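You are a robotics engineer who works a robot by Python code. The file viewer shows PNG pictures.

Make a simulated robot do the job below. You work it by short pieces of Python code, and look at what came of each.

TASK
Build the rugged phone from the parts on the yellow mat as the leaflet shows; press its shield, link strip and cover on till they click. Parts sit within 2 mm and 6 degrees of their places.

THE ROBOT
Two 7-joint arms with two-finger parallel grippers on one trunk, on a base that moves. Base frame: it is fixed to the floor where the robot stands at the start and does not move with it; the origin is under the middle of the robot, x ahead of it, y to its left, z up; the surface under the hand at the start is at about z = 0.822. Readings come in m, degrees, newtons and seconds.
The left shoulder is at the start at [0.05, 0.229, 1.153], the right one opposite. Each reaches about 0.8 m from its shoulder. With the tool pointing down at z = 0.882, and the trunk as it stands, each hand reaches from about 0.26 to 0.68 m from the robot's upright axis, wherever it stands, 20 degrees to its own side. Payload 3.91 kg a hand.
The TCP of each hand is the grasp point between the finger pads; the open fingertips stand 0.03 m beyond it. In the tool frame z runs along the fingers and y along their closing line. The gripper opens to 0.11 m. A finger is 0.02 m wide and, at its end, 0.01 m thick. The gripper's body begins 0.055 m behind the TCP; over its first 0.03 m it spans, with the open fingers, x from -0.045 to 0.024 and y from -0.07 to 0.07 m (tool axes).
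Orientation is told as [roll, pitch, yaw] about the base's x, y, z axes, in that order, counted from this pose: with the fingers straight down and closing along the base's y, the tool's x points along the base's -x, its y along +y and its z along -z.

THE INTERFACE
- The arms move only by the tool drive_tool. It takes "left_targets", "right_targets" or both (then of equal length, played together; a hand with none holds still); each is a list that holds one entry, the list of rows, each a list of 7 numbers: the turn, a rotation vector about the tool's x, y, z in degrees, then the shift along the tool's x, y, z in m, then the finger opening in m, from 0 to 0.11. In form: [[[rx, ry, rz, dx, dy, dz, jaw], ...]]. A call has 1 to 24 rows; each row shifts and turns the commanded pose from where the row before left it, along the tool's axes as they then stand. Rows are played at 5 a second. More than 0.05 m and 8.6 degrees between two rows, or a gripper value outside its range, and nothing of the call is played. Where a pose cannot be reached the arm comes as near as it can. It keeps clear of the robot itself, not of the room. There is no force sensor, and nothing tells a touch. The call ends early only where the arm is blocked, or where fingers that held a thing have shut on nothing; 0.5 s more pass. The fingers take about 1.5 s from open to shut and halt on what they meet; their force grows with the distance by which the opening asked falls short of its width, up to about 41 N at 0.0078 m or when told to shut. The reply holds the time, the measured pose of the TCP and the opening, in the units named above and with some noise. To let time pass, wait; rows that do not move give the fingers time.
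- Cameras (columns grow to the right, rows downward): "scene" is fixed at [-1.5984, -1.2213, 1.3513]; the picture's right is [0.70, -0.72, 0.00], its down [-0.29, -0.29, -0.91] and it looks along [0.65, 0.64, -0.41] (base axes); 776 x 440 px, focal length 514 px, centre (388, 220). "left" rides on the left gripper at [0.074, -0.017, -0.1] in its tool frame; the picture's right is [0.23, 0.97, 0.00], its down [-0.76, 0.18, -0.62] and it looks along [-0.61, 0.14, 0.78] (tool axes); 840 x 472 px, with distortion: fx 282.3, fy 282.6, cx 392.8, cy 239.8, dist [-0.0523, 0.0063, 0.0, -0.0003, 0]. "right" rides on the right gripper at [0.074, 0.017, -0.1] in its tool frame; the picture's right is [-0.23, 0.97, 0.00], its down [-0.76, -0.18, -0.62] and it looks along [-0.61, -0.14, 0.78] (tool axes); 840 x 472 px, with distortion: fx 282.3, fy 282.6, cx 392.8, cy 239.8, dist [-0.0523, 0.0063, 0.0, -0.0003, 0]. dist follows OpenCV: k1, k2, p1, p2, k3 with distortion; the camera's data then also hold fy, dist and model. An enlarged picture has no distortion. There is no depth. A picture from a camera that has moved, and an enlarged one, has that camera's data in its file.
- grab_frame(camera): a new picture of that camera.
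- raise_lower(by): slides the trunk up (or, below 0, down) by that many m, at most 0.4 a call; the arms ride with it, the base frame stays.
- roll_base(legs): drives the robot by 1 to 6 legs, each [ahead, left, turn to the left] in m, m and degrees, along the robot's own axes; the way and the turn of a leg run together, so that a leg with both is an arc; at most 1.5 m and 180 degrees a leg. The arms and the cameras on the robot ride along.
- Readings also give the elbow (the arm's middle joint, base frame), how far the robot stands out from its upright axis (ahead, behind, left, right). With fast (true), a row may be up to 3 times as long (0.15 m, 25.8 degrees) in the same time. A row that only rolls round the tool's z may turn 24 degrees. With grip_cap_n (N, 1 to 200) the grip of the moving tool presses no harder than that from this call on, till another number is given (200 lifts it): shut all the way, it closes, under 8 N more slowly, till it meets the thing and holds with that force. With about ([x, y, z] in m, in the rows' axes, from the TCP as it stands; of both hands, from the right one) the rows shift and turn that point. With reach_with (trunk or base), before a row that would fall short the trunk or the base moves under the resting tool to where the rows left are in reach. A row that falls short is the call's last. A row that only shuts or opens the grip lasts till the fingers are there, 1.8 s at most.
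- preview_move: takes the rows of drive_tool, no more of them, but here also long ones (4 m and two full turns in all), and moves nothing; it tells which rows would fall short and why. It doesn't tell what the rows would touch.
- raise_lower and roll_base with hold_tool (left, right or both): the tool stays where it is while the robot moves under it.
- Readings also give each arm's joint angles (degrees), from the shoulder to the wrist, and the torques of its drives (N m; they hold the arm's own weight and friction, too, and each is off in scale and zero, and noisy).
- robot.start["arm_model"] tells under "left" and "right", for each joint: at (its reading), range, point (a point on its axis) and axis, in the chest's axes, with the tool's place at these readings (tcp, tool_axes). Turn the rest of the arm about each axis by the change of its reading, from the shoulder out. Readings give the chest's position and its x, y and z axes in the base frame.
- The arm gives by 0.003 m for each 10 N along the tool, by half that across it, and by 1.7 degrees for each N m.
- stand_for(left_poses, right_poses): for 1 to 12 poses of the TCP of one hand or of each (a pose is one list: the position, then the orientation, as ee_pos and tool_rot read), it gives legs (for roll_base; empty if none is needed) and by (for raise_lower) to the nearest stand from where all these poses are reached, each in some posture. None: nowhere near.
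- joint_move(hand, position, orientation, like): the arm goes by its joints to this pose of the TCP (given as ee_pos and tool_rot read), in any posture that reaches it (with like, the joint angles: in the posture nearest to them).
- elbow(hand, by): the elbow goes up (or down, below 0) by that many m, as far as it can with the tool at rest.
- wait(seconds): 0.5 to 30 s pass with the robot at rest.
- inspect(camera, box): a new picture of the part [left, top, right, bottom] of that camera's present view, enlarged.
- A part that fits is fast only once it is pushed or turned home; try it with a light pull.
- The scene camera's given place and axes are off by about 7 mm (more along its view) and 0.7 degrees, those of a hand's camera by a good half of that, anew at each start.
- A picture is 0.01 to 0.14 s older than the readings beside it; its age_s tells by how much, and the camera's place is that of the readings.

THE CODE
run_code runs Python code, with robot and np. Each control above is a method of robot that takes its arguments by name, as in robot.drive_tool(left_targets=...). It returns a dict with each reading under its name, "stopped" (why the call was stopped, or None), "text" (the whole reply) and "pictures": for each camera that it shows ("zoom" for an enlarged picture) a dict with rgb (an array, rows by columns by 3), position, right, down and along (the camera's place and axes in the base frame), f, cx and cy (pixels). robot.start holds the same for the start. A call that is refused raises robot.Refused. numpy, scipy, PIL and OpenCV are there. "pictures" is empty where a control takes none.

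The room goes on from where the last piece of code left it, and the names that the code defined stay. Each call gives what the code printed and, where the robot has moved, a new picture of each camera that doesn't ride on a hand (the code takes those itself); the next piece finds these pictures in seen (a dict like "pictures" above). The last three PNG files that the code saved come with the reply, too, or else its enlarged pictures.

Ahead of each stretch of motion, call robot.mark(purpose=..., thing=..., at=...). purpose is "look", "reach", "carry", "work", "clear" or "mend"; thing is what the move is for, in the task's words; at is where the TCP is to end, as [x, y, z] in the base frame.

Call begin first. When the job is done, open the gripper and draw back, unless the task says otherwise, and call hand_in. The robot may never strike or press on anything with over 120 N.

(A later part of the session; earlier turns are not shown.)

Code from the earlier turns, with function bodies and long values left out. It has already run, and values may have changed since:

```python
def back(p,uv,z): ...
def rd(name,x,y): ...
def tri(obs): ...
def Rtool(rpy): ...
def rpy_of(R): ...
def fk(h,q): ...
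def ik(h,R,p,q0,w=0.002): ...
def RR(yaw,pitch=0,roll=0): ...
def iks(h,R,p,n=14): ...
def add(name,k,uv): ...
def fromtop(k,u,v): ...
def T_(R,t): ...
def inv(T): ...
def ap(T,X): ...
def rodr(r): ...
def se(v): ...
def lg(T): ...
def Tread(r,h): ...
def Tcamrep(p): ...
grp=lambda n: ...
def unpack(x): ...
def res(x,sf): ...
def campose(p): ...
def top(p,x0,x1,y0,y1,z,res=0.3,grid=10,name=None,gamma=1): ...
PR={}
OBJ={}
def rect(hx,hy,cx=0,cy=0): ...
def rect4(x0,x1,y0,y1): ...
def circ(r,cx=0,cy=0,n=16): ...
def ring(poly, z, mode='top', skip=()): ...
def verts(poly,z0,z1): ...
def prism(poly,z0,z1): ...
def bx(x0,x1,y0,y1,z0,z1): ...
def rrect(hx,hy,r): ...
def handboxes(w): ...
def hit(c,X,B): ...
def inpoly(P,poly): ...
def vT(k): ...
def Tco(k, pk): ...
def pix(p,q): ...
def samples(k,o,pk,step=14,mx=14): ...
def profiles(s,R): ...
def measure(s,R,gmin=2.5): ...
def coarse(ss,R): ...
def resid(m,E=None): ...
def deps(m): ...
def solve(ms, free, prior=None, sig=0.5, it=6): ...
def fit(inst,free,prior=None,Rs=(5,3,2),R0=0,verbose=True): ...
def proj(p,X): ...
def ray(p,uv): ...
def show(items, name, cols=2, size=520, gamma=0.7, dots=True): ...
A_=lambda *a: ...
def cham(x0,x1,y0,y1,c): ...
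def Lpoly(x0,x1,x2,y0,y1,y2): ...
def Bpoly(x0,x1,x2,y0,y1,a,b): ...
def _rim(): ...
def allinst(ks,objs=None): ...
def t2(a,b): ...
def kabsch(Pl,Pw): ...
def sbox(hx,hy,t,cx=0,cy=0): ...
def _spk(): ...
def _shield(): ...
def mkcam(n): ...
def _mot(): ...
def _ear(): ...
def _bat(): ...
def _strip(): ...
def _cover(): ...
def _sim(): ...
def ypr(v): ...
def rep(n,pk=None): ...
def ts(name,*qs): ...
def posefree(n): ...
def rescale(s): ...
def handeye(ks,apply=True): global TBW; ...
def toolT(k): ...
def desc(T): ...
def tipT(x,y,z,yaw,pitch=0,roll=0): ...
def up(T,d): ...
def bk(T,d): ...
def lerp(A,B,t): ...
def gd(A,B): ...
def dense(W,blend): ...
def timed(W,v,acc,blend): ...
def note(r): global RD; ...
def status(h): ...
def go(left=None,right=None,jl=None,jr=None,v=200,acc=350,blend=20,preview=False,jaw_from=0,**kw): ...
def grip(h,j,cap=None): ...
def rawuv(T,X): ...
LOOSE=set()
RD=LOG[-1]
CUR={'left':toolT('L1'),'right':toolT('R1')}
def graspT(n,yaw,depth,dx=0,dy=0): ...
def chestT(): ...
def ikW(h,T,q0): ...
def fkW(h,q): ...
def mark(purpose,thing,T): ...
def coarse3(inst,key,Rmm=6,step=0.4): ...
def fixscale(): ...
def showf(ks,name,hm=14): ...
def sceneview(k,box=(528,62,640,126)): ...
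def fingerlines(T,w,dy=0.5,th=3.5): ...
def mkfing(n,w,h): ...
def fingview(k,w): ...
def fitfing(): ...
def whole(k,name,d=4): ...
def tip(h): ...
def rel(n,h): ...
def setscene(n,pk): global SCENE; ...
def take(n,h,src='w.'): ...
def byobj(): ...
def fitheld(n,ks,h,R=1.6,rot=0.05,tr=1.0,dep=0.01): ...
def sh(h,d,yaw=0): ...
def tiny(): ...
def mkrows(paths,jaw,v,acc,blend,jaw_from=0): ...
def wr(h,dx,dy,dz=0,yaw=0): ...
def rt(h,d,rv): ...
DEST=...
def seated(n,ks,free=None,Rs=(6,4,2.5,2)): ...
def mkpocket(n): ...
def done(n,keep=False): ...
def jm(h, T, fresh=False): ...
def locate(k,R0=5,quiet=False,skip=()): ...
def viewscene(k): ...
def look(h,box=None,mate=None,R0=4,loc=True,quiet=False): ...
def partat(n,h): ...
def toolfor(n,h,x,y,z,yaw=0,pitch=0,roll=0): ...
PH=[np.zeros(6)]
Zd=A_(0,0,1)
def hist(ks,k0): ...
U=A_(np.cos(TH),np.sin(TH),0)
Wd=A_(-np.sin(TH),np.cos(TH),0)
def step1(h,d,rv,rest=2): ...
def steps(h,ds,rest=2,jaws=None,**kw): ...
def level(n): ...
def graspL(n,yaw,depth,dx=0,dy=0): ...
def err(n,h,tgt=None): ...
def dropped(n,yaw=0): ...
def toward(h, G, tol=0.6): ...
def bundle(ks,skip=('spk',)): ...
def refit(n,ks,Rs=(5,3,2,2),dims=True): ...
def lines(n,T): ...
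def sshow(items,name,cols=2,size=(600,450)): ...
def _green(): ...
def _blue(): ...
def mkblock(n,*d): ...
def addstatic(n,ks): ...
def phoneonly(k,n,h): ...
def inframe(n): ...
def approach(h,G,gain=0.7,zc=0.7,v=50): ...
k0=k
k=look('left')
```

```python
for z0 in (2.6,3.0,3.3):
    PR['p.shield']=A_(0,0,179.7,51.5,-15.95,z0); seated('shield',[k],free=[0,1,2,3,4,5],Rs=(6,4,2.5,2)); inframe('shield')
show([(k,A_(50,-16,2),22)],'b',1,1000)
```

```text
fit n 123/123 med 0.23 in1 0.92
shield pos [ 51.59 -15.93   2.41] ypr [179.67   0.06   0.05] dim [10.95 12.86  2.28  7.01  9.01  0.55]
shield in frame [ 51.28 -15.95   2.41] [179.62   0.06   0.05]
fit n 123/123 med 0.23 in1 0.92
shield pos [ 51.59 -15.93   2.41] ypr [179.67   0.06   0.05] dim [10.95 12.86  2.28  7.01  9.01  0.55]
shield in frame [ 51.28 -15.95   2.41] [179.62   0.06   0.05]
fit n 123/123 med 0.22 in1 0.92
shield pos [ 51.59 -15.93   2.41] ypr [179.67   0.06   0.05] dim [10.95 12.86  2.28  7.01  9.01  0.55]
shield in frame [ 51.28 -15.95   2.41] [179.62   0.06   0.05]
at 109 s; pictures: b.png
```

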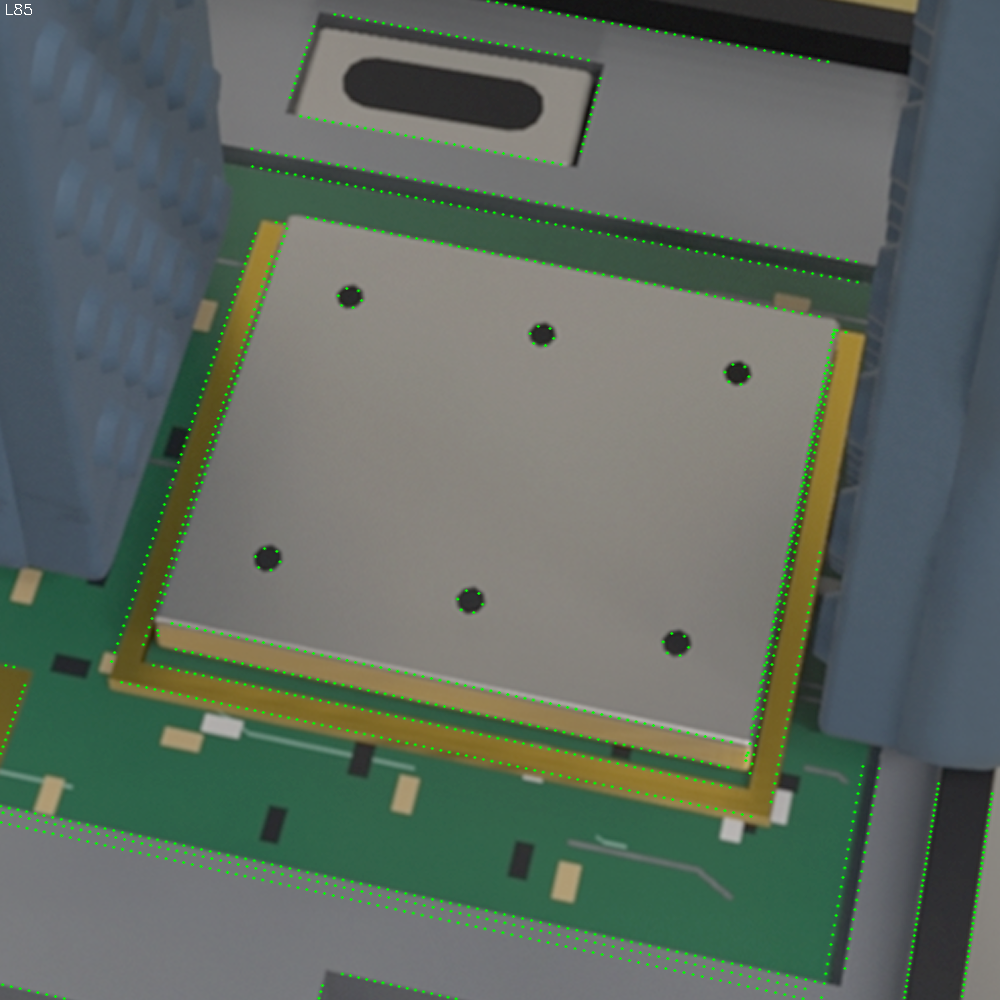

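```python
mark('work','shield',tipT(51.2,-15.9,1.5,0))
steps('left',[[0,0,3.0],[0,0,0]],jaws=[29.5,12],rest=0)
k0=k; k=look('left'); hist([k],k0); seated('shield',[k],free=[2,3,4,5],Rs=(6,4,2.5,2)); inframe('shield')
show([(k,A_(50,-16,2),28)],'b',1,800,dots=False)
```

```text
left read tip [ 50.3  -16.51   7.77] ypr [-0.31 -0.6   0.1 ] w 11.6 q [  87    7 -101   76  -91   78 -111] t 110.3
L86 n 740/769 med 0.26 in1 0.92 tip [ 51.16 -16.12   6.25] ypr [-0.25 -0.54  0.06] | vs aim [-0.05 -0.05  0.14] [-0.01  0.    0.01] | vs cmd [ 0.11  0.48 -0.39] | frame yaw,x,y [ 0.06  0.29 -0.05]
L86 uwz act [-0.06  0.02  3.14] [-0.    0.01  0.01] cmd [0. 0. 3.] [-0. -0.  0.] [14.74, 0.0, 6.0, 0.83, -0.12, -0.05, -0.05]
fit n 50/50 med 0.10 in1 0.88
shield pos [ 51.18 -16.07   3.17] ypr [179.76   0.06   0.05] dim [10.95 12.86  2.28  7.01  9.01  0.55]
shield in frame [ 50.87 -16.08   3.17] [179.7    0.06   0.05]
at 110 s; pictures: scene, z.png, b.png
```

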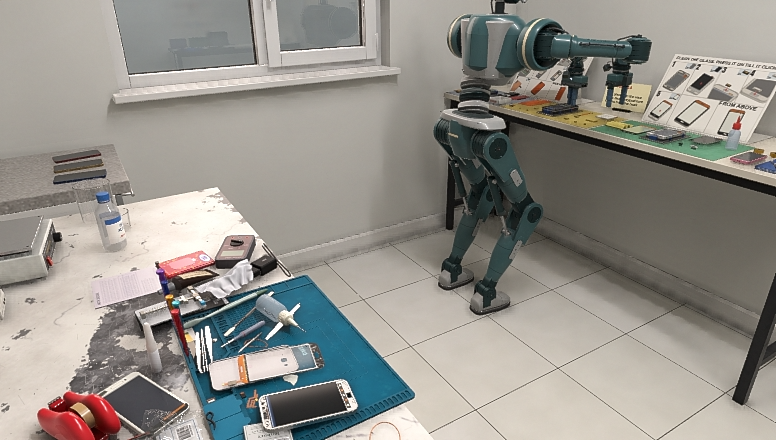

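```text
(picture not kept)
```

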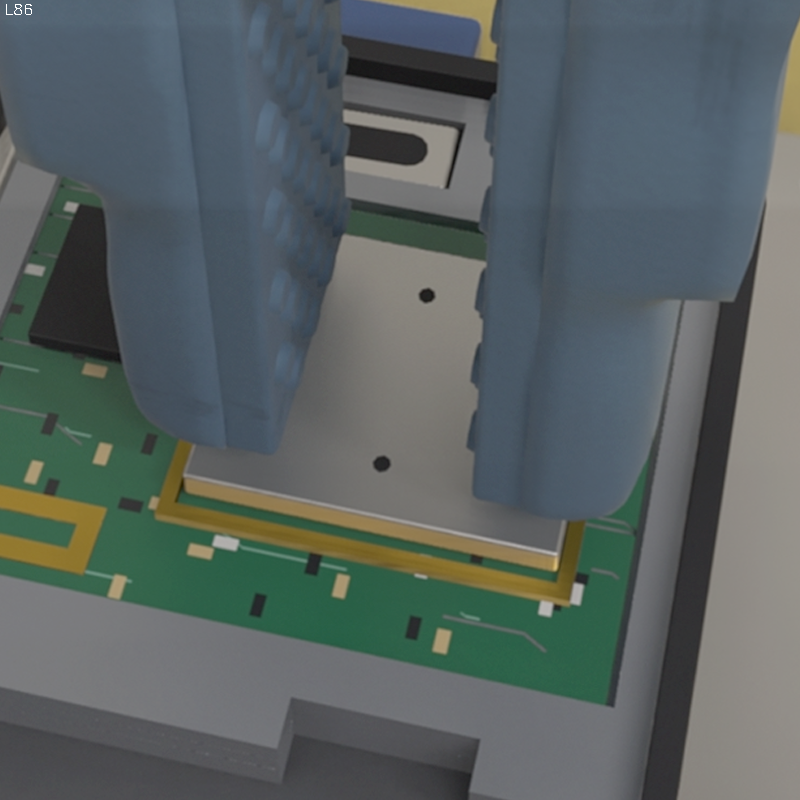

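```python
tq0=np.array(RD['left_joint torques'])
steps('left',[[0,0,-2.6],[0,0,-2.2],[0,0,-2.0],[0,0,-1.8]])
k0=k; k=look('left',R0=6); hist([k],k0)
PR['p.shield']=A_(0,0,179.7,51.59,-15.93,1.8); seated('shield',[k],free=[5],Rs=(8,6,4,2.5,2))
print(np.array(RD['left_joint torques'])-tq0)
show([(kk,A_(50,-16,2),24) for kk in (k0,k)],'b',2,700,dots=False)
```

```text
left read tip [ 52.29 -15.39   1.97] ypr [-0.31 -0.6   0.1 ] w 11.5 q [  86    7 -101   76  -91   78 -111] t 111.6
L87 n 781/811 med 0.26 in1 0.93 tip [ 51.51 -16.26   1.83] ypr [-0.27 -0.52  0.1 ] | vs aim [ 0.35 -0.14  4.18] [ 0.04  0.02 -0.02] | vs cmd [0.46 0.34 3.79] | frame yaw,x,y [ 0.04  0.29 -0.06]
L87 uwz act [ 0.05 -0.4  -4.42] [ 0.04 -0.02 -0.02] cmd [-0.  -0.  -8.6] [-0. -0. -0.] [11.11, 0.42, 3.1, 0.85, -0.39, -0.38, -0.05]
fit n 40/47 med 0.99 in1 0.53
shield pos [ 51.59 -15.93   1.68] ypr [179.7   0.    0. ] dim [10.95 12.86  2.28  7.01  9.01  0.55]
[-3.63  0.42 -2.9   0.02 -0.27 -0.33  0.  ]
at 112 s; pictures: scene, z.png, b.png
```

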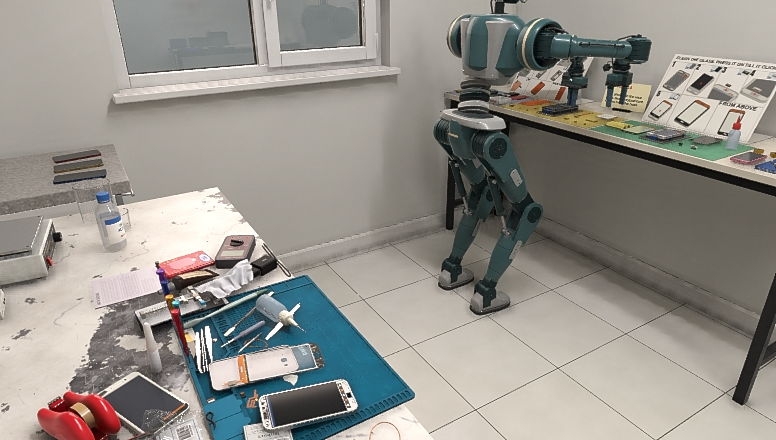

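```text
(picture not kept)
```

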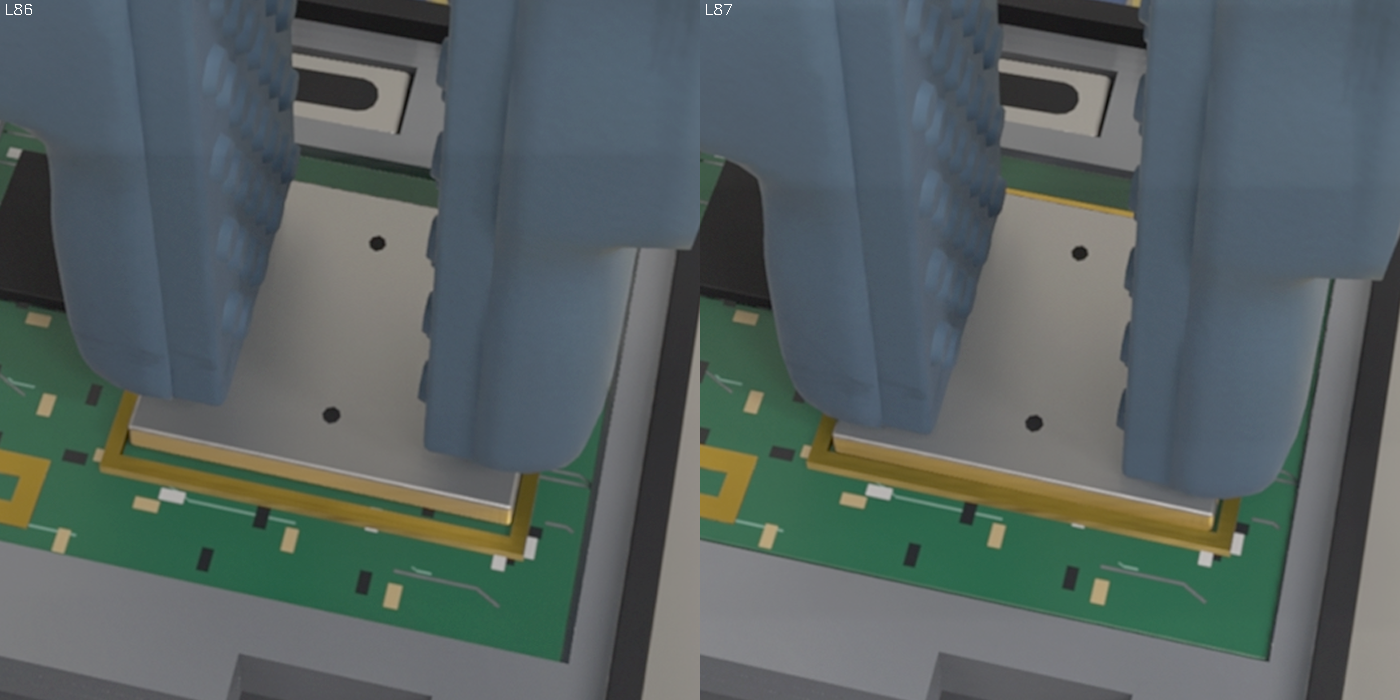

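```python
steps('left',[[0,0,-1.6],[0,0,-1.6]])
k0=k; k=look('left',R0=6); hist([k],k0)
seated('shield',[k],free=[2,4,5],Rs=(8,6,4,2.5,2))
print(np.array(RD['left_joint torques'])-tq0)
show([(kk,A_(50,-16,2),24) for kk in (k0,k)],'b',2,700,dots=False)
```

```text
left read tip [ 52.36 -15.49   1.87] ypr [-0.31 -0.7   0.1 ] w 11.5 q [  86    7 -101   76  -91   78 -111] t 112.5
L88 n 774/809 med 0.28 in1 0.93 tip [ 51.58 -16.36   1.76] ypr [-0.26 -0.65  0.04] | vs aim [ 0.07 -0.1   3.13] [-0.07 -0.13  0.01] | vs cmd [0.53 0.24 6.92] | frame yaw,x,y [ 0.04  0.29 -0.08]
L88 uwz act [-0.05 -0.03 -0.07] [-0.15 -0.01  0.01] cmd [-0.  -0.  -3.2] [-0.  0. -0.] [9.28, -0.85, 2.14, 0.76, -0.24, -0.59, -0.04]
fit n 47/47 med 0.76 in1 0.72
shield pos [ 51.59 -16.3    1.71] ypr [179.8   0.    0. ] dim [10.95 12.86  2.28  7.01  9.01  0.55]
[-5.46 -0.85 -3.86 -0.07 -0.12 -0.54  0.01]
at 113 s; pictures: scene, z.png, b.png
```

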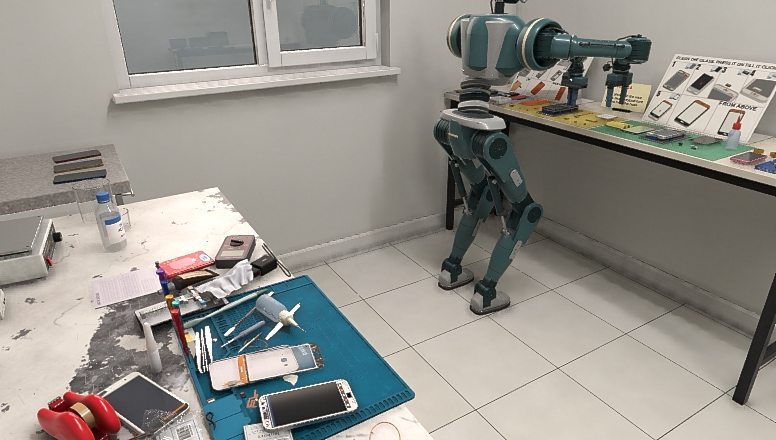

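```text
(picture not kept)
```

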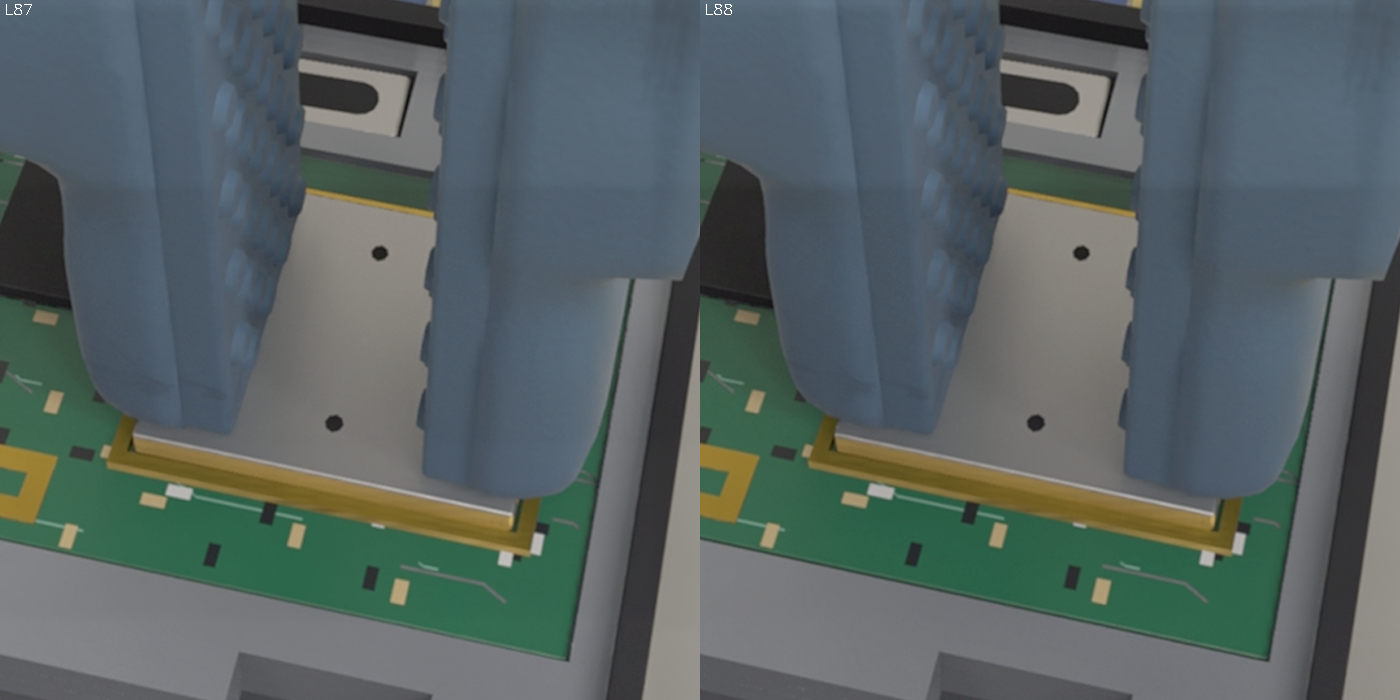

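```python
CUR['left']=up(CUR['left'],-7.3)
mark('clear','shield',tipT(51.2,-16,16,0))
steps('left',[[0,0,4],[0,0,6],[0,0,7],[0,0,5]],jaws=[12,12,12,40],rest=1)
k0=k; k=look('left',R0=6)
PR['p.shield']=A_(0,0,179.7,51.7,-16.2,1.45); seated('shield',[k],free=[0,1,2,3,4,5],Rs=(6,4,2.5,2)); inframe('shield')
show([(kk,A_(50,-16,2),24) for kk in ('L85',k)],'b',2,700,dots=False)
```

```text
left read tip [ 49.98 -15.39  17.07] ypr [-0.31 -0.5   0.2 ] w 40.5 q [  88    7 -100   76  -90   80 -111] t 113.7
L89 n 764/788 med 0.26 in1 0.94 tip [ 51.34 -16.35  15.86] ypr [-0.3  -0.47  0.14] | vs aim [-0.24  0.   -0.6 ] [ 0.11  0.18 -0.04] | vs cmd [ 0.25  0.25 -0.97] | frame yaw,x,y [ 0.06  0.28 -0.11]
fit n 123/123 med 0.46 in1 0.87
shield pos [ 51.16 -16.45   2.31] ypr [179.71  -1.06  -0.18] dim [10.95 12.86  2.28  7.01  9.01  0.55]
shield in frame [ 50.87 -16.38   2.31] [179.65  -1.06  -0.18]
at 114 s; pictures: scene, z.png, b.png
```

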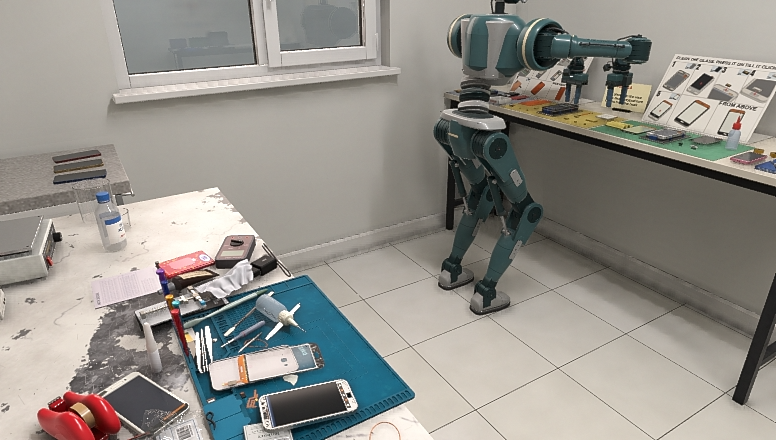

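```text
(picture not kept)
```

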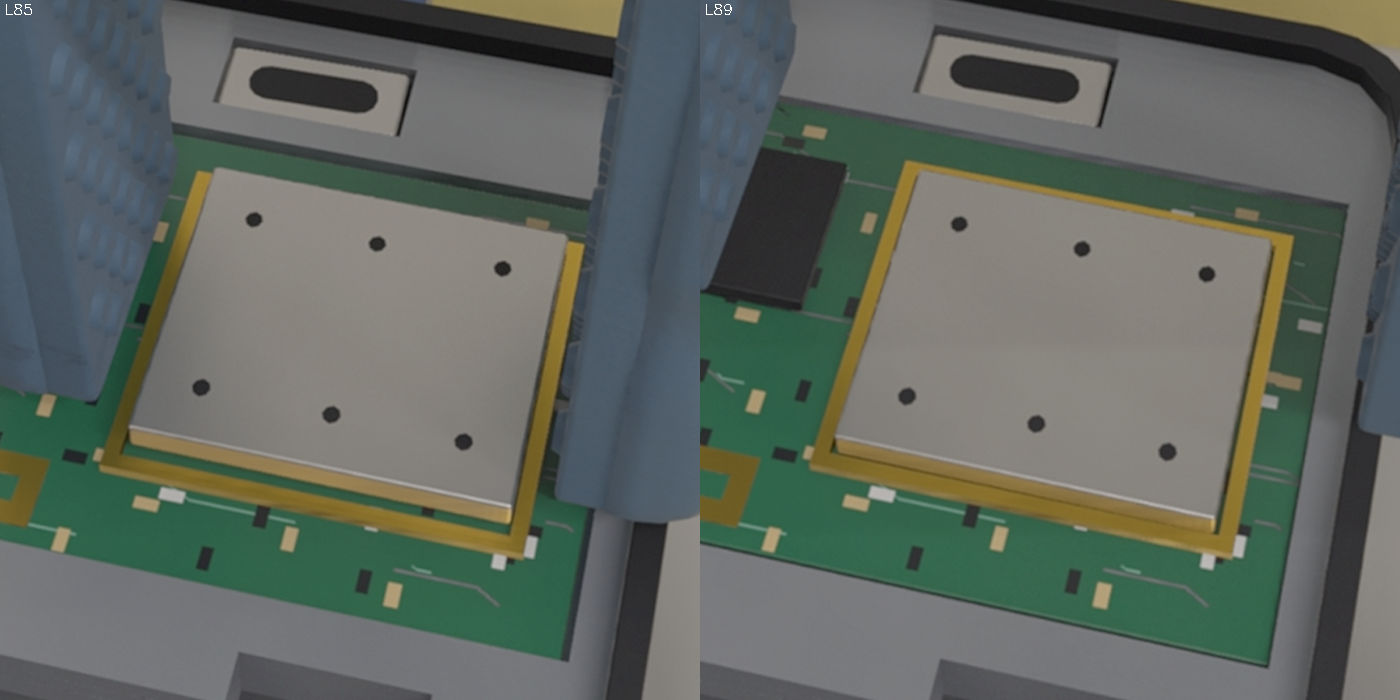

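```python
def _shieldtop():
    hx,hy,t,a,b,r=PR['shield']
    return np.concatenate([ring(circ(r,i*a,j*b,8),0,'flat') for i in(1,-1) for j in(-1,0,1)]),[sbox(hx,hy,t)],None
_shield_full=OBJ['shield']; OBJ['shield']=_shieldtop
for kk,z in(('L85',2.4),(k,1.45)):
    PR['p.shield']=A_(0,0,179.7,51.6,-15.93 if kk=='L85' else -16.25,z); seated('shield',[kk],free=[2,3,4,5],Rs=(4,2.5,2)); print({a[1]:round(b,2) for a,b in solve.sd.items()})
    seated('green',[kk],free=[2,3,4],Rs=(5,3,2))
show([(k,A_(50,-16,2),22)],'b',1,1000)
```

```text
fit n 48/48 med 0.43 in1 1.00
shield pos [ 51.49 -15.98   2.7 ] ypr [179.72   0.     0.  ] dim [10.95 12.86  2.28  7.01  9.01  0.55]
{2: np.float64(0.18), 3: np.float64(0.24), 4: np.float64(0.06), 5: np.float64(0.39)}
fit n 134/166 med 0.21 in1 0.96
green pos [49.64 -0.28 -0.8 ] ypr [-0.03 -0.06  0.06] dim [ 17.49  33.44  -9.57  14.45   1.     1.5  -15.5   12.44  14.44   1.1  -13.51   8.46   2.56   6.04   0.93   0.22]
fit n 48/48 med 0.39 in1 1.00
shield pos [ 51.67 -16.28   1.45] ypr [179.67   0.     0.  ] dim [10.95 12.86  2.28  7.01  9.01  0.55]
{2: np.float64(0.19), 3: np.float64(0.25), 4: np.float64(0.06), 5: np.float64(0.47)}
fit n 179/201 med 0.24 in1 0.85
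green pos [49.98 -0.81 -0.8 ] ypr [-0.21 -0.06  0.06] dim [ 17.49  33.44  -9.57  14.45   1.     1.5  -15.5   12.44  14.44   1.1  -13.51   8.46   2.56   6.04   0.93   0.22]
at 114 s; pictures: b.png
```

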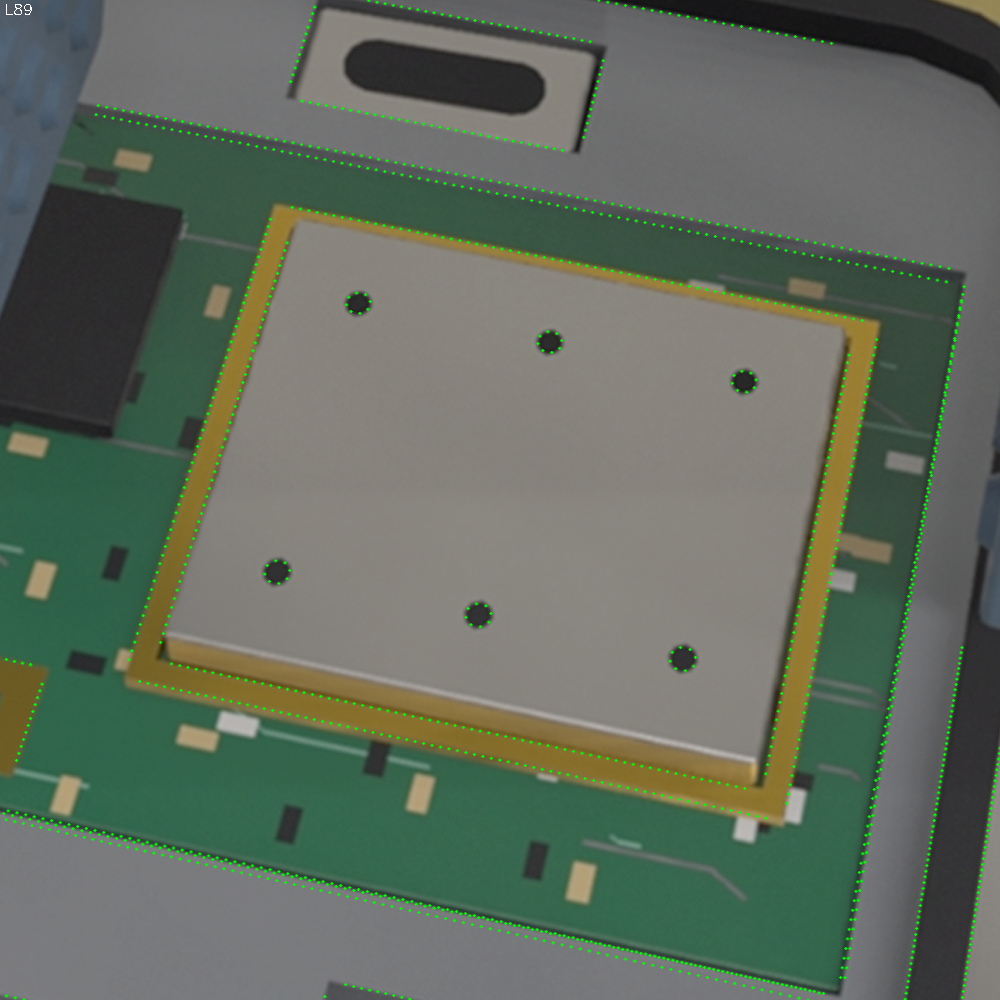

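```python
PR['pf.green']=lg(inv(se(PH[0]))@se(PR['p.green'])); print(np.round(PR['pf.green'],2))
print(np.round(PR['bat'],2),np.round(PR['pB'],2))
Gb=graspL('bat',-90,2.3); print(desc(Gb))
WL=[tipT(50,0,40,0),tipT(38.6,232,45,0.5)]
go(left=WL,right=[up(Gb,22),up(Gb,12)],jl=88,preview=True)
```

```text
[ 0.06 -0.06 -0.27 49.7  -0.75 -0.8 ]
[ 33.59  30.93   5.54  28.33  37.51 -25.54 -14.35   0.32] [-44.26  24.27  27.78 -31.26  31.27 -26.26 -13.74   6.  ]
tip [  63.64 -198.91  -14.78] ypr [-88.92   0.     0.  ]
12 rows: every row is in reach
at 114 s; pictures: scene
```

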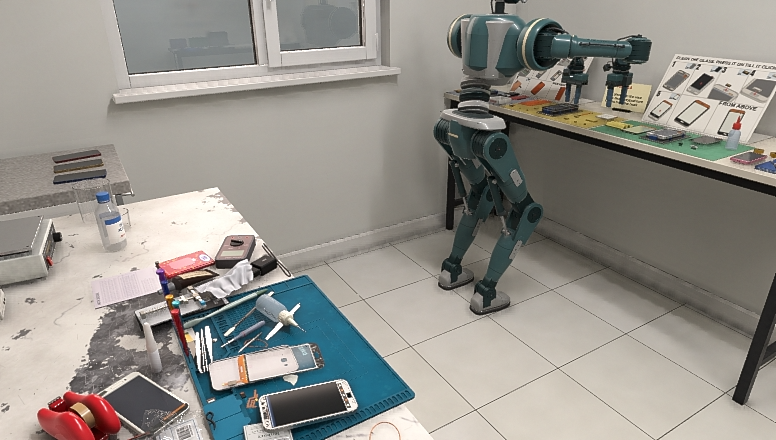

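```python
setscene('shield','gone'); setscene('green','gone')
mark('reach','battery',Gb)
go(left=WL,right=[up(Gb,22),up(Gb,9)],jl=88)
kl=look('left',R0=6); k=look('right',R0=6); byobj(); rel('bat','right')
whole(k,'a'); whole(kl,'b')
```

```text
left read tip [ 37.68 231.42  48.17] ypr [ 0.89  0.   -0.1 ] w 88.0 q [  93   49 -101  100  -90   81 -128] t 116.2
right read tip [  63.14 -199.32   -6.23] ypr [-88.81   0.3   -0.  ] w 76.5 q [ 82  41 -95  90 -96  79 -41] t 116.2
L90 n 209/226 med 0.36 in1 0.81 tip [ 37.52 232.08  46.39] ypr [ 0.7   0.13 -0.13] | vs aim [-1.08  0.08  1.39] [-0.13  0.13  0.2 ] | vs cmd [0.   0.33 0.82] | frame yaw,x,y [ 0.03  0.28 -0.14]
R91 n 316/335 med 0.39 in1 0.82 tip [  64.06 -199.05   -7.34] ypr [-88.75   0.08   0.11] | vs aim [ 0.43 -0.14 -1.55] [ 0.08 -0.11  0.16] | vs cmd [-0.16 -0.45 -0.4 ] | frame yaw,x,y [ 0.03  0.28 -0.14]
{'mat': (55, 0.47), 'bat': (84, 0.4), 'strip': (12, 0.49), 'bkA': (93, 0.35), 'bkC': (44, 0.31), 'bkD': (28, 0.31)}
tool in bat tip [ 0.42 -0.15  5.15] ypr [-89.84   0.08   0.11]
at 116 s; pictures: scene, z.png, a.png, b.png
```

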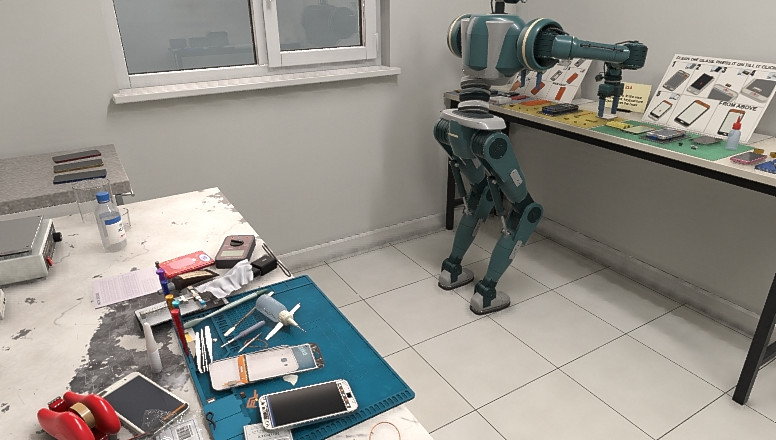

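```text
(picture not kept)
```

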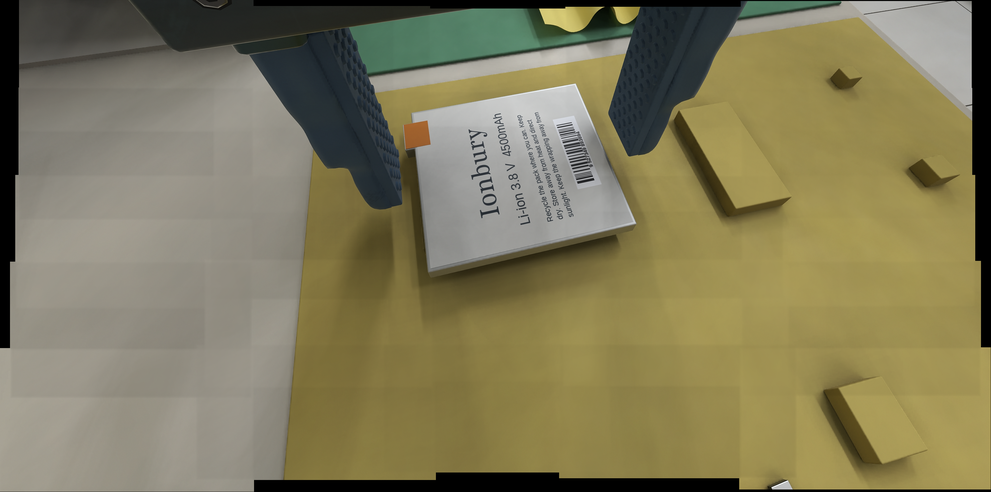

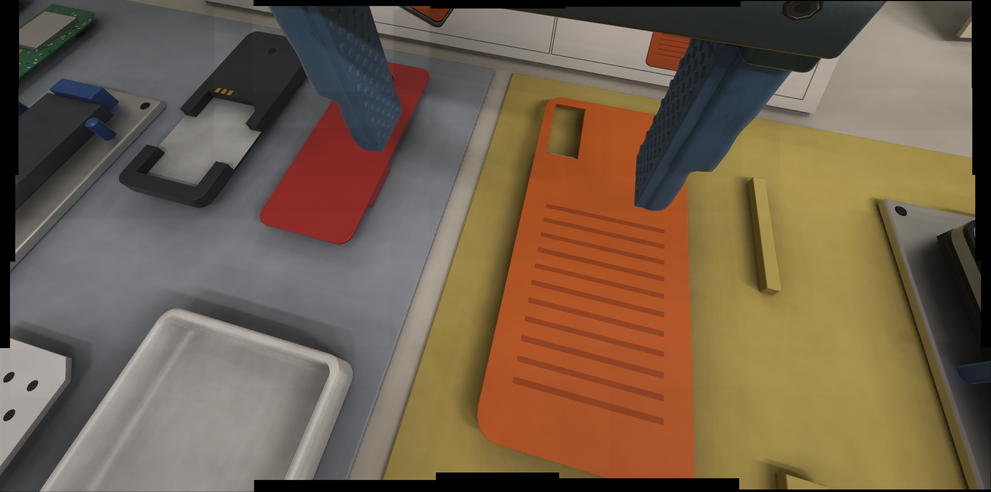

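```python
steps('right',[[-0.3,0.1,-4.5],[0,0,-2.9]])
k0=k; k=look('right'); rel('bat','right'); hist([k],k0)
```

```text
right read tip [  63.6  -198.27  -14.33] ypr [-88.71   0.3   -0.  ] w 76.5 q [ 81  40 -96  90 -97  79 -41] t 117.1
R92 n 315/336 med 0.39 in1 0.82 tip [  64.16 -198.85  -14.2 ] ypr [-88.72   0.06   0.13] | vs aim [0.4  0.11 0.54] [-0.01 -0.02  0.03] | vs cmd [ 0.24 -0.33  0.14] | frame yaw,x,y [ 0.03  0.28 -0.14]
tool in bat tip [ 0.52  0.06 -1.72] ypr [-89.81   0.06   0.13]
R92 uwz act [ 0.23  0.03 -6.86] [-0.02  0.    0.03] cmd [-0.08  0.31 -7.4 ] [-0.  0. -0.] [14.96, 0.84, 5.87, 0.18, -0.01, -0.01, 0.06]
at 117 s; pictures: scene, z.png
```

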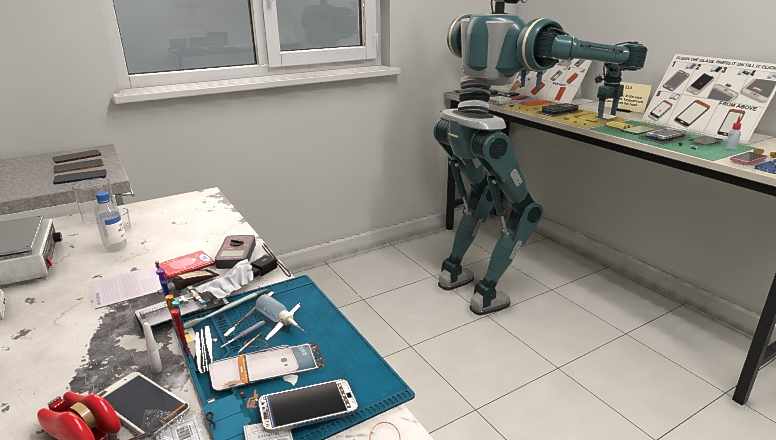

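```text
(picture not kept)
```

```python
grip('right',63.5,cap=10)
LOOSE.add('bat'); k0=k; k=look('right'); hist([k],k0)
PR['w0.bat']=PR['w.bat'].copy()
fit([(k,'bat','w.bat')],{'w.bat':[2,3,4]},Rs=(10,6,3,2)); rep('bat'); rel('bat','right')
take('bat','right'); viewscene(k)
show([(k,PR['w.bat'][3:],52)],'b',1,900)
```

```text
right read tip [  63.6  -198.27  -14.33] ypr [-88.71   0.3   -0.  ] w 67.7 q [ 81  40 -96  90 -97  79 -41] t 118.1
R93 n 231/239 med 0.30 in1 0.81 tip [  64.19 -198.83  -14.28] ypr [-88.72   0.11   0.09] | vs aim [0.42 0.13 0.45] [0.03 0.02 0.03] | vs cmd [ 0.27 -0.32  0.05] | frame yaw,x,y [ 0.03  0.28 -0.14]
R93 uwz act [ 0.02 -0.04 -0.08] [ 0.06 -0.02  0.  ] cmd [0. 0. 0.] [0. 0. 0.] [15.07, 0.71, 5.78, 0.06, -0.02, -0.02, 0.04]
fit n 72/84 med 0.45 in1 0.97
bat pos [  63.92 -198.84  -12.48] ypr [1.08 0.   0.  ] dim [ 33.59  30.93   5.54  28.33  37.51 -25.54 -14.35   0.32]
tool in bat tip [ 0.27  0.01 -1.8 ] ypr [-89.81   0.11   0.09]
at 118 s; pictures: scene, z.png, b.png
```

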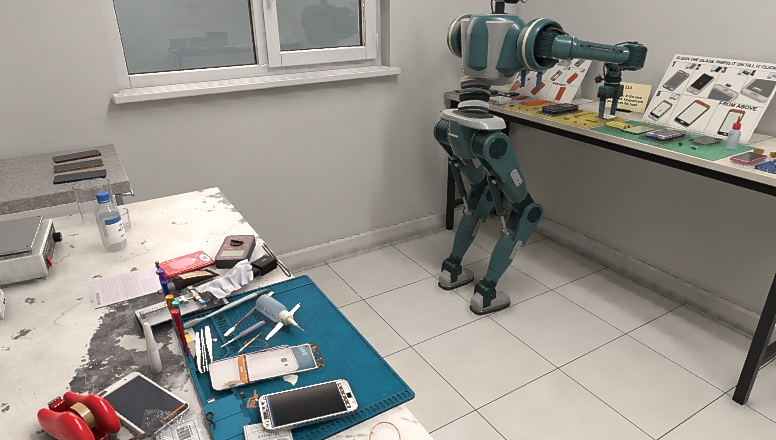

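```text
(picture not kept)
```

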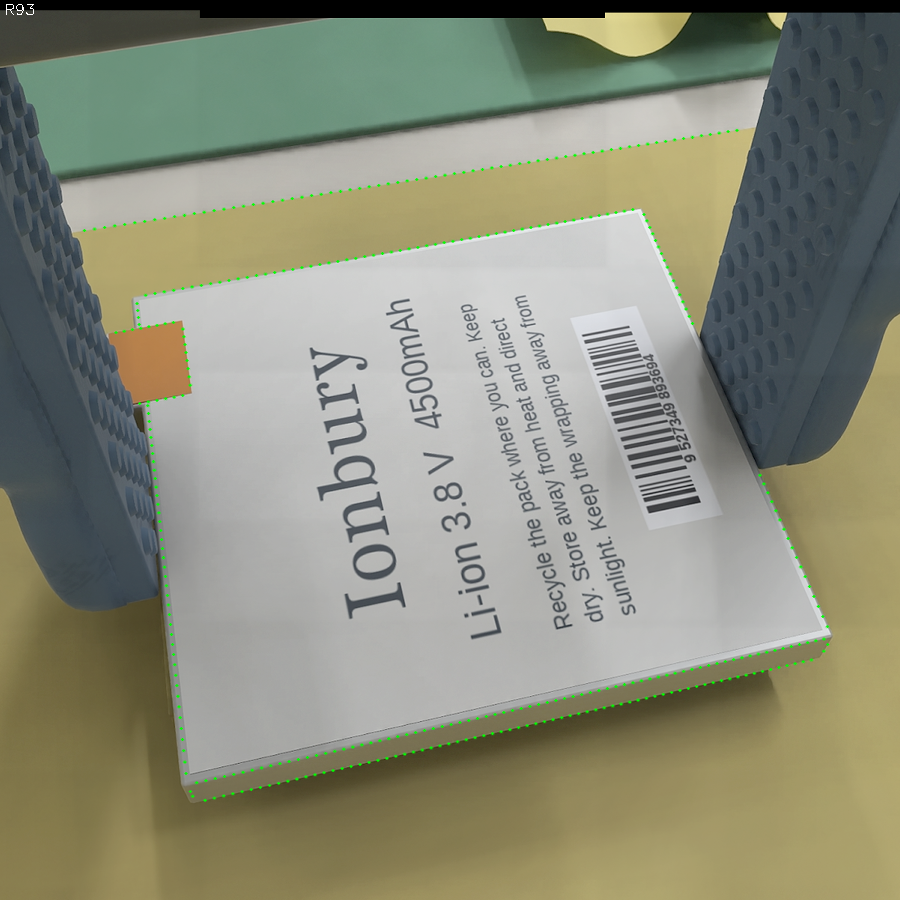

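```python
DEST['bat']=(-10.27,0,-0.5,'pB')
G=toolfor('bat','right',-10.27,0,3.0,0)
mark('carry','battery',G)
t=tip('right')
go(right=[up(CUR['right'],38),up(G,24),up(G,9.5)],blend=18)
k=look('right',R0=6); byobj(); fitheld('bat',[k],'right',R=0,rot=0.3,dep=0.1); err('bat','right')
whole(k,'a')
```

```text
right read tip [-9.5   0.   12.27] ypr [-89.81  -0.1    0.1 ] w 67.7 q [ 83  15 -96  95 -97  83 -10] t 120.6
R94 n 449/456 med 0.17 in1 0.97 tip [-9.46  0.67 11.97] ypr [-89.82  -0.05   0.11] | vs aim [0.26 0.81 1.27] [-0.16 -0.02 -0.04] | vs cmd [0.48 0.42 1.7 ] | frame yaw,x,y [ 0.06  0.31 -0.13]
{'pB': (17, 0.13), 'rim': (161, 0.22), 'screw': (28, 0.18), 'mat': (35, 0.14), 'strip': (45, 0.22), 'pK': (9, 0.16), 'pV': (20, 0.13), 'pE': (29, 0.22), 'bkA': (9, 0.16), 'bkB': (8, 0.32), 'pU': (32, 0.05), 'pM': (56, 0.09)}
held n 82/84 med 0.32 in1 0.88 | tool in part tip [ 0.47  0.01 -1.75] ypr [-90.07   0.15  -0.37]
part in frame [-10.25   0.8   13.71] ypr [ 0.19 -0.48 -0.2 ]
part in frame [-10.25   0.8   13.71] ypr [ 0.19 -0.48 -0.2 ]
bottom err xyz [0.06 0.78 8.21] uw [0.7  0.35]
at 121 s; pictures: scene, z.png, a.png
```

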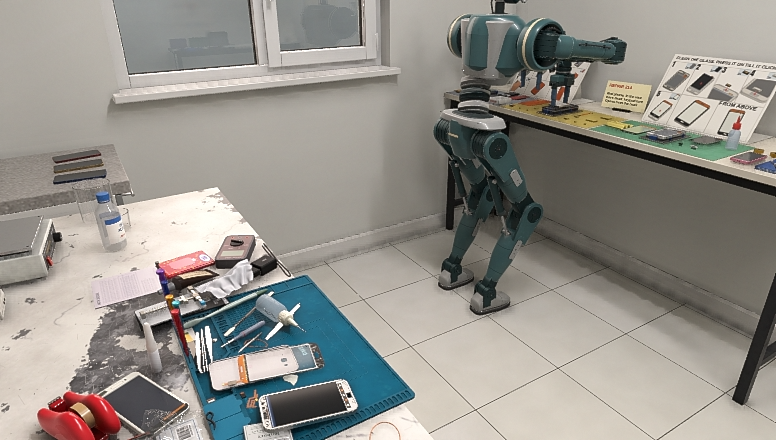

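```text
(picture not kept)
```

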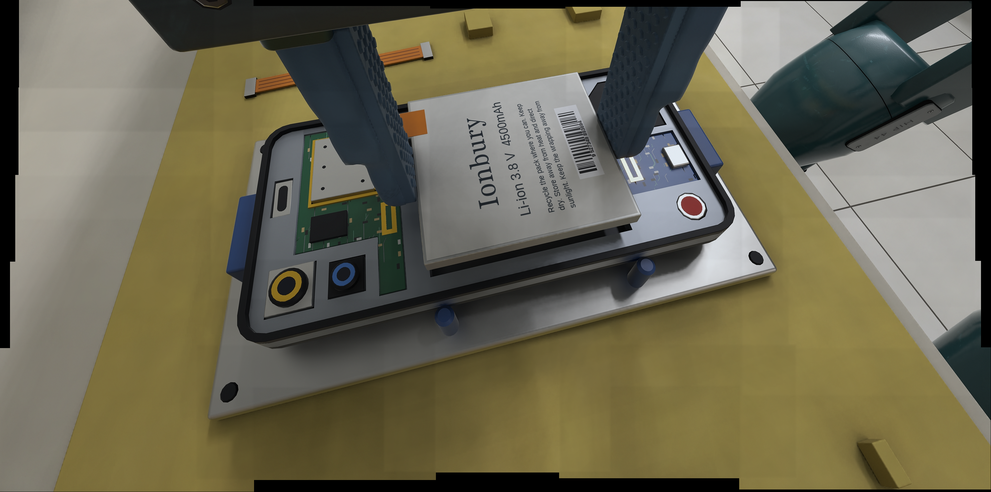

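```python
steps('right',[[-0.3,-0.7,-6.0]])
k0=k; k=look('right'); fitheld('bat',[k],'right',R=0); err('bat','right'); hist([k],k0)
show([(k,A_(-10,0,3),52)],'b',1,1000,dots=False)
```

```text
right read tip [-11.25  -0.44   6.67] ypr [-89.81  -0.1    0.1 ] w 67.7 q [ 83  16 -96  95 -98  83 -11] t 121.4
R95 n 466/470 med 0.18 in1 0.93 tip [-10.19  -0.66   5.97] ypr [-89.79  -0.     0.09] | vs aim [-0.43 -0.62  0.  ] [0.05 0.02 0.03] | vs cmd [ 0.05 -0.21  1.7 ] | frame yaw,x,y [ 0.05  0.31 -0.13]
held n 81/84 med 0.22 in1 0.91 | tool in part tip [ 0.45  0.03 -1.75] ypr [-90.11   0.16  -0.38]
part in frame [-10.97  -0.54   7.72] ypr [ 0.26 -0.47 -0.16]
part in frame [-10.97  -0.54   7.72] ypr [ 0.26 -0.47 -0.16]
bottom err xyz [-0.65 -0.56  2.22] uw [-0.82  0.27]
R95 uwz act [-1.53 -0.09 -6.  ] [ 0.05 -0.03  0.03] cmd [-0.75 -0.1  -6.  ] [-0. -0. -0.] [14.71, -0.33, 5.98, -0.3, -0.08, -0.02, 0.03]
at 121 s; pictures: scene, z.png, b.png
```

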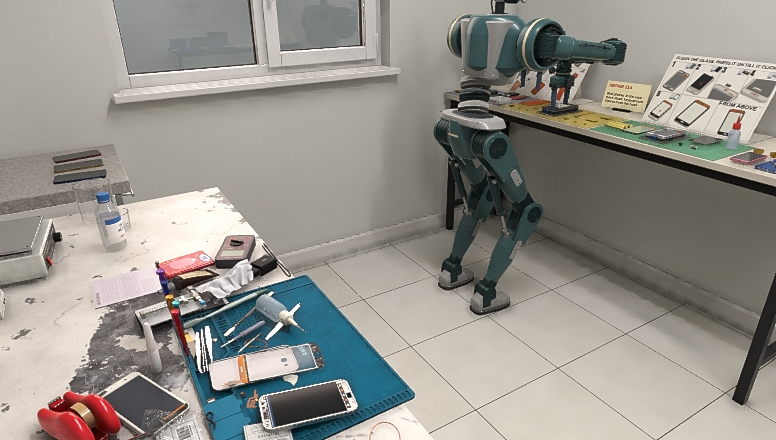

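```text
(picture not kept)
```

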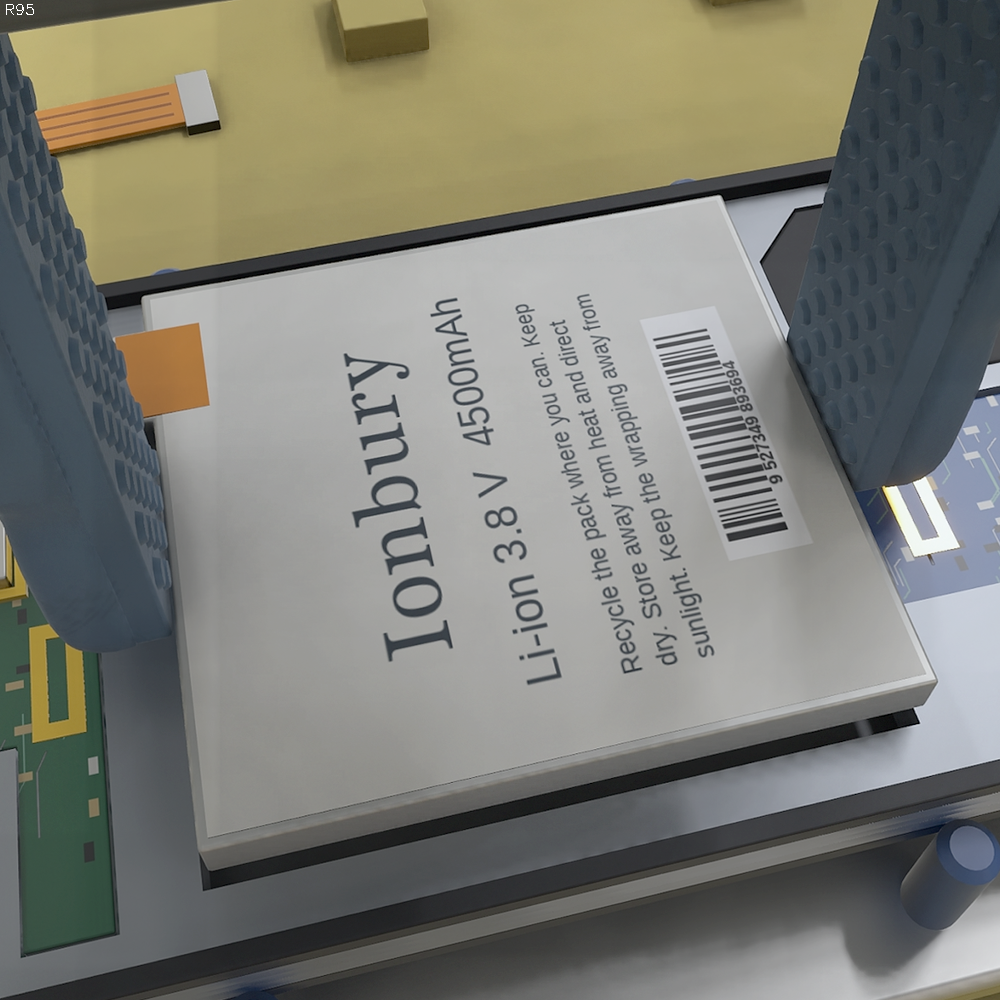

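```python
steps('right',[0.8*U-0.1*Wd-1.2*Zd,-1.7*Zd,-1.7*Zd])
k0=k; k=look('right'); fitheld('bat',[k],'right',R=0,rot=0.5,dep=0.2); err('bat','right'); hist([k],k0)
show([(k,A_(-10,0,3),52)],'b',1,1000,dots=False)
```

```text
right read tip [-10.99  -0.05   1.37] ypr [-89.81  -0.1    0.  ] w 67.7 q [ 82  15 -96  94 -98  82 -11] t 122.5
R96 n 430/447 med 0.18 in1 0.98 tip [-9.71 -0.07  0.42] ypr [-89.78  -0.05   0.02] | vs aim [-0.02 -0.04 -0.95] [-0.04  0.08  0.01] | vs cmd [ 0.03 -0.25  0.75] | frame yaw,x,y [ 0.06  0.29 -0.09]
held n 71/77 med 0.25 in1 0.89 | tool in part tip [ 0.49  0.02 -1.71] ypr [-90.17   0.05  -0.62]
part in frame [-10.51   0.02   2.13] ypr [ 0.33 -0.63 -0.1 ]
part in frame [-10.51   0.02   2.13] ypr [ 0.33 -0.63 -0.1 ]
bottom err xyz [-0.18  0.01 -3.37] uw [-0.08  0.16]
R96 uwz act [ 0.79 -0.13 -5.55] [0.04 0.08 0.01] cmd [ 0.8 -0.1 -4.6] [ 0.  0. -0.] [15.41, 0.39, 5.96, 0.56, -0.13, -0.06, 0.08]
at 123 s; pictures: scene, z.png, b.png
```

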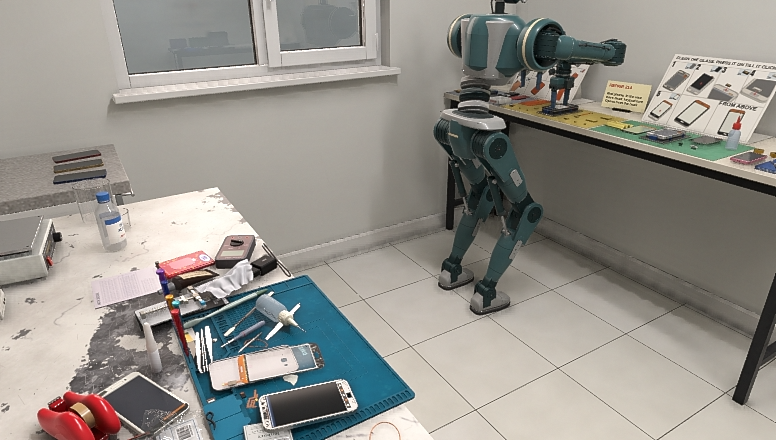

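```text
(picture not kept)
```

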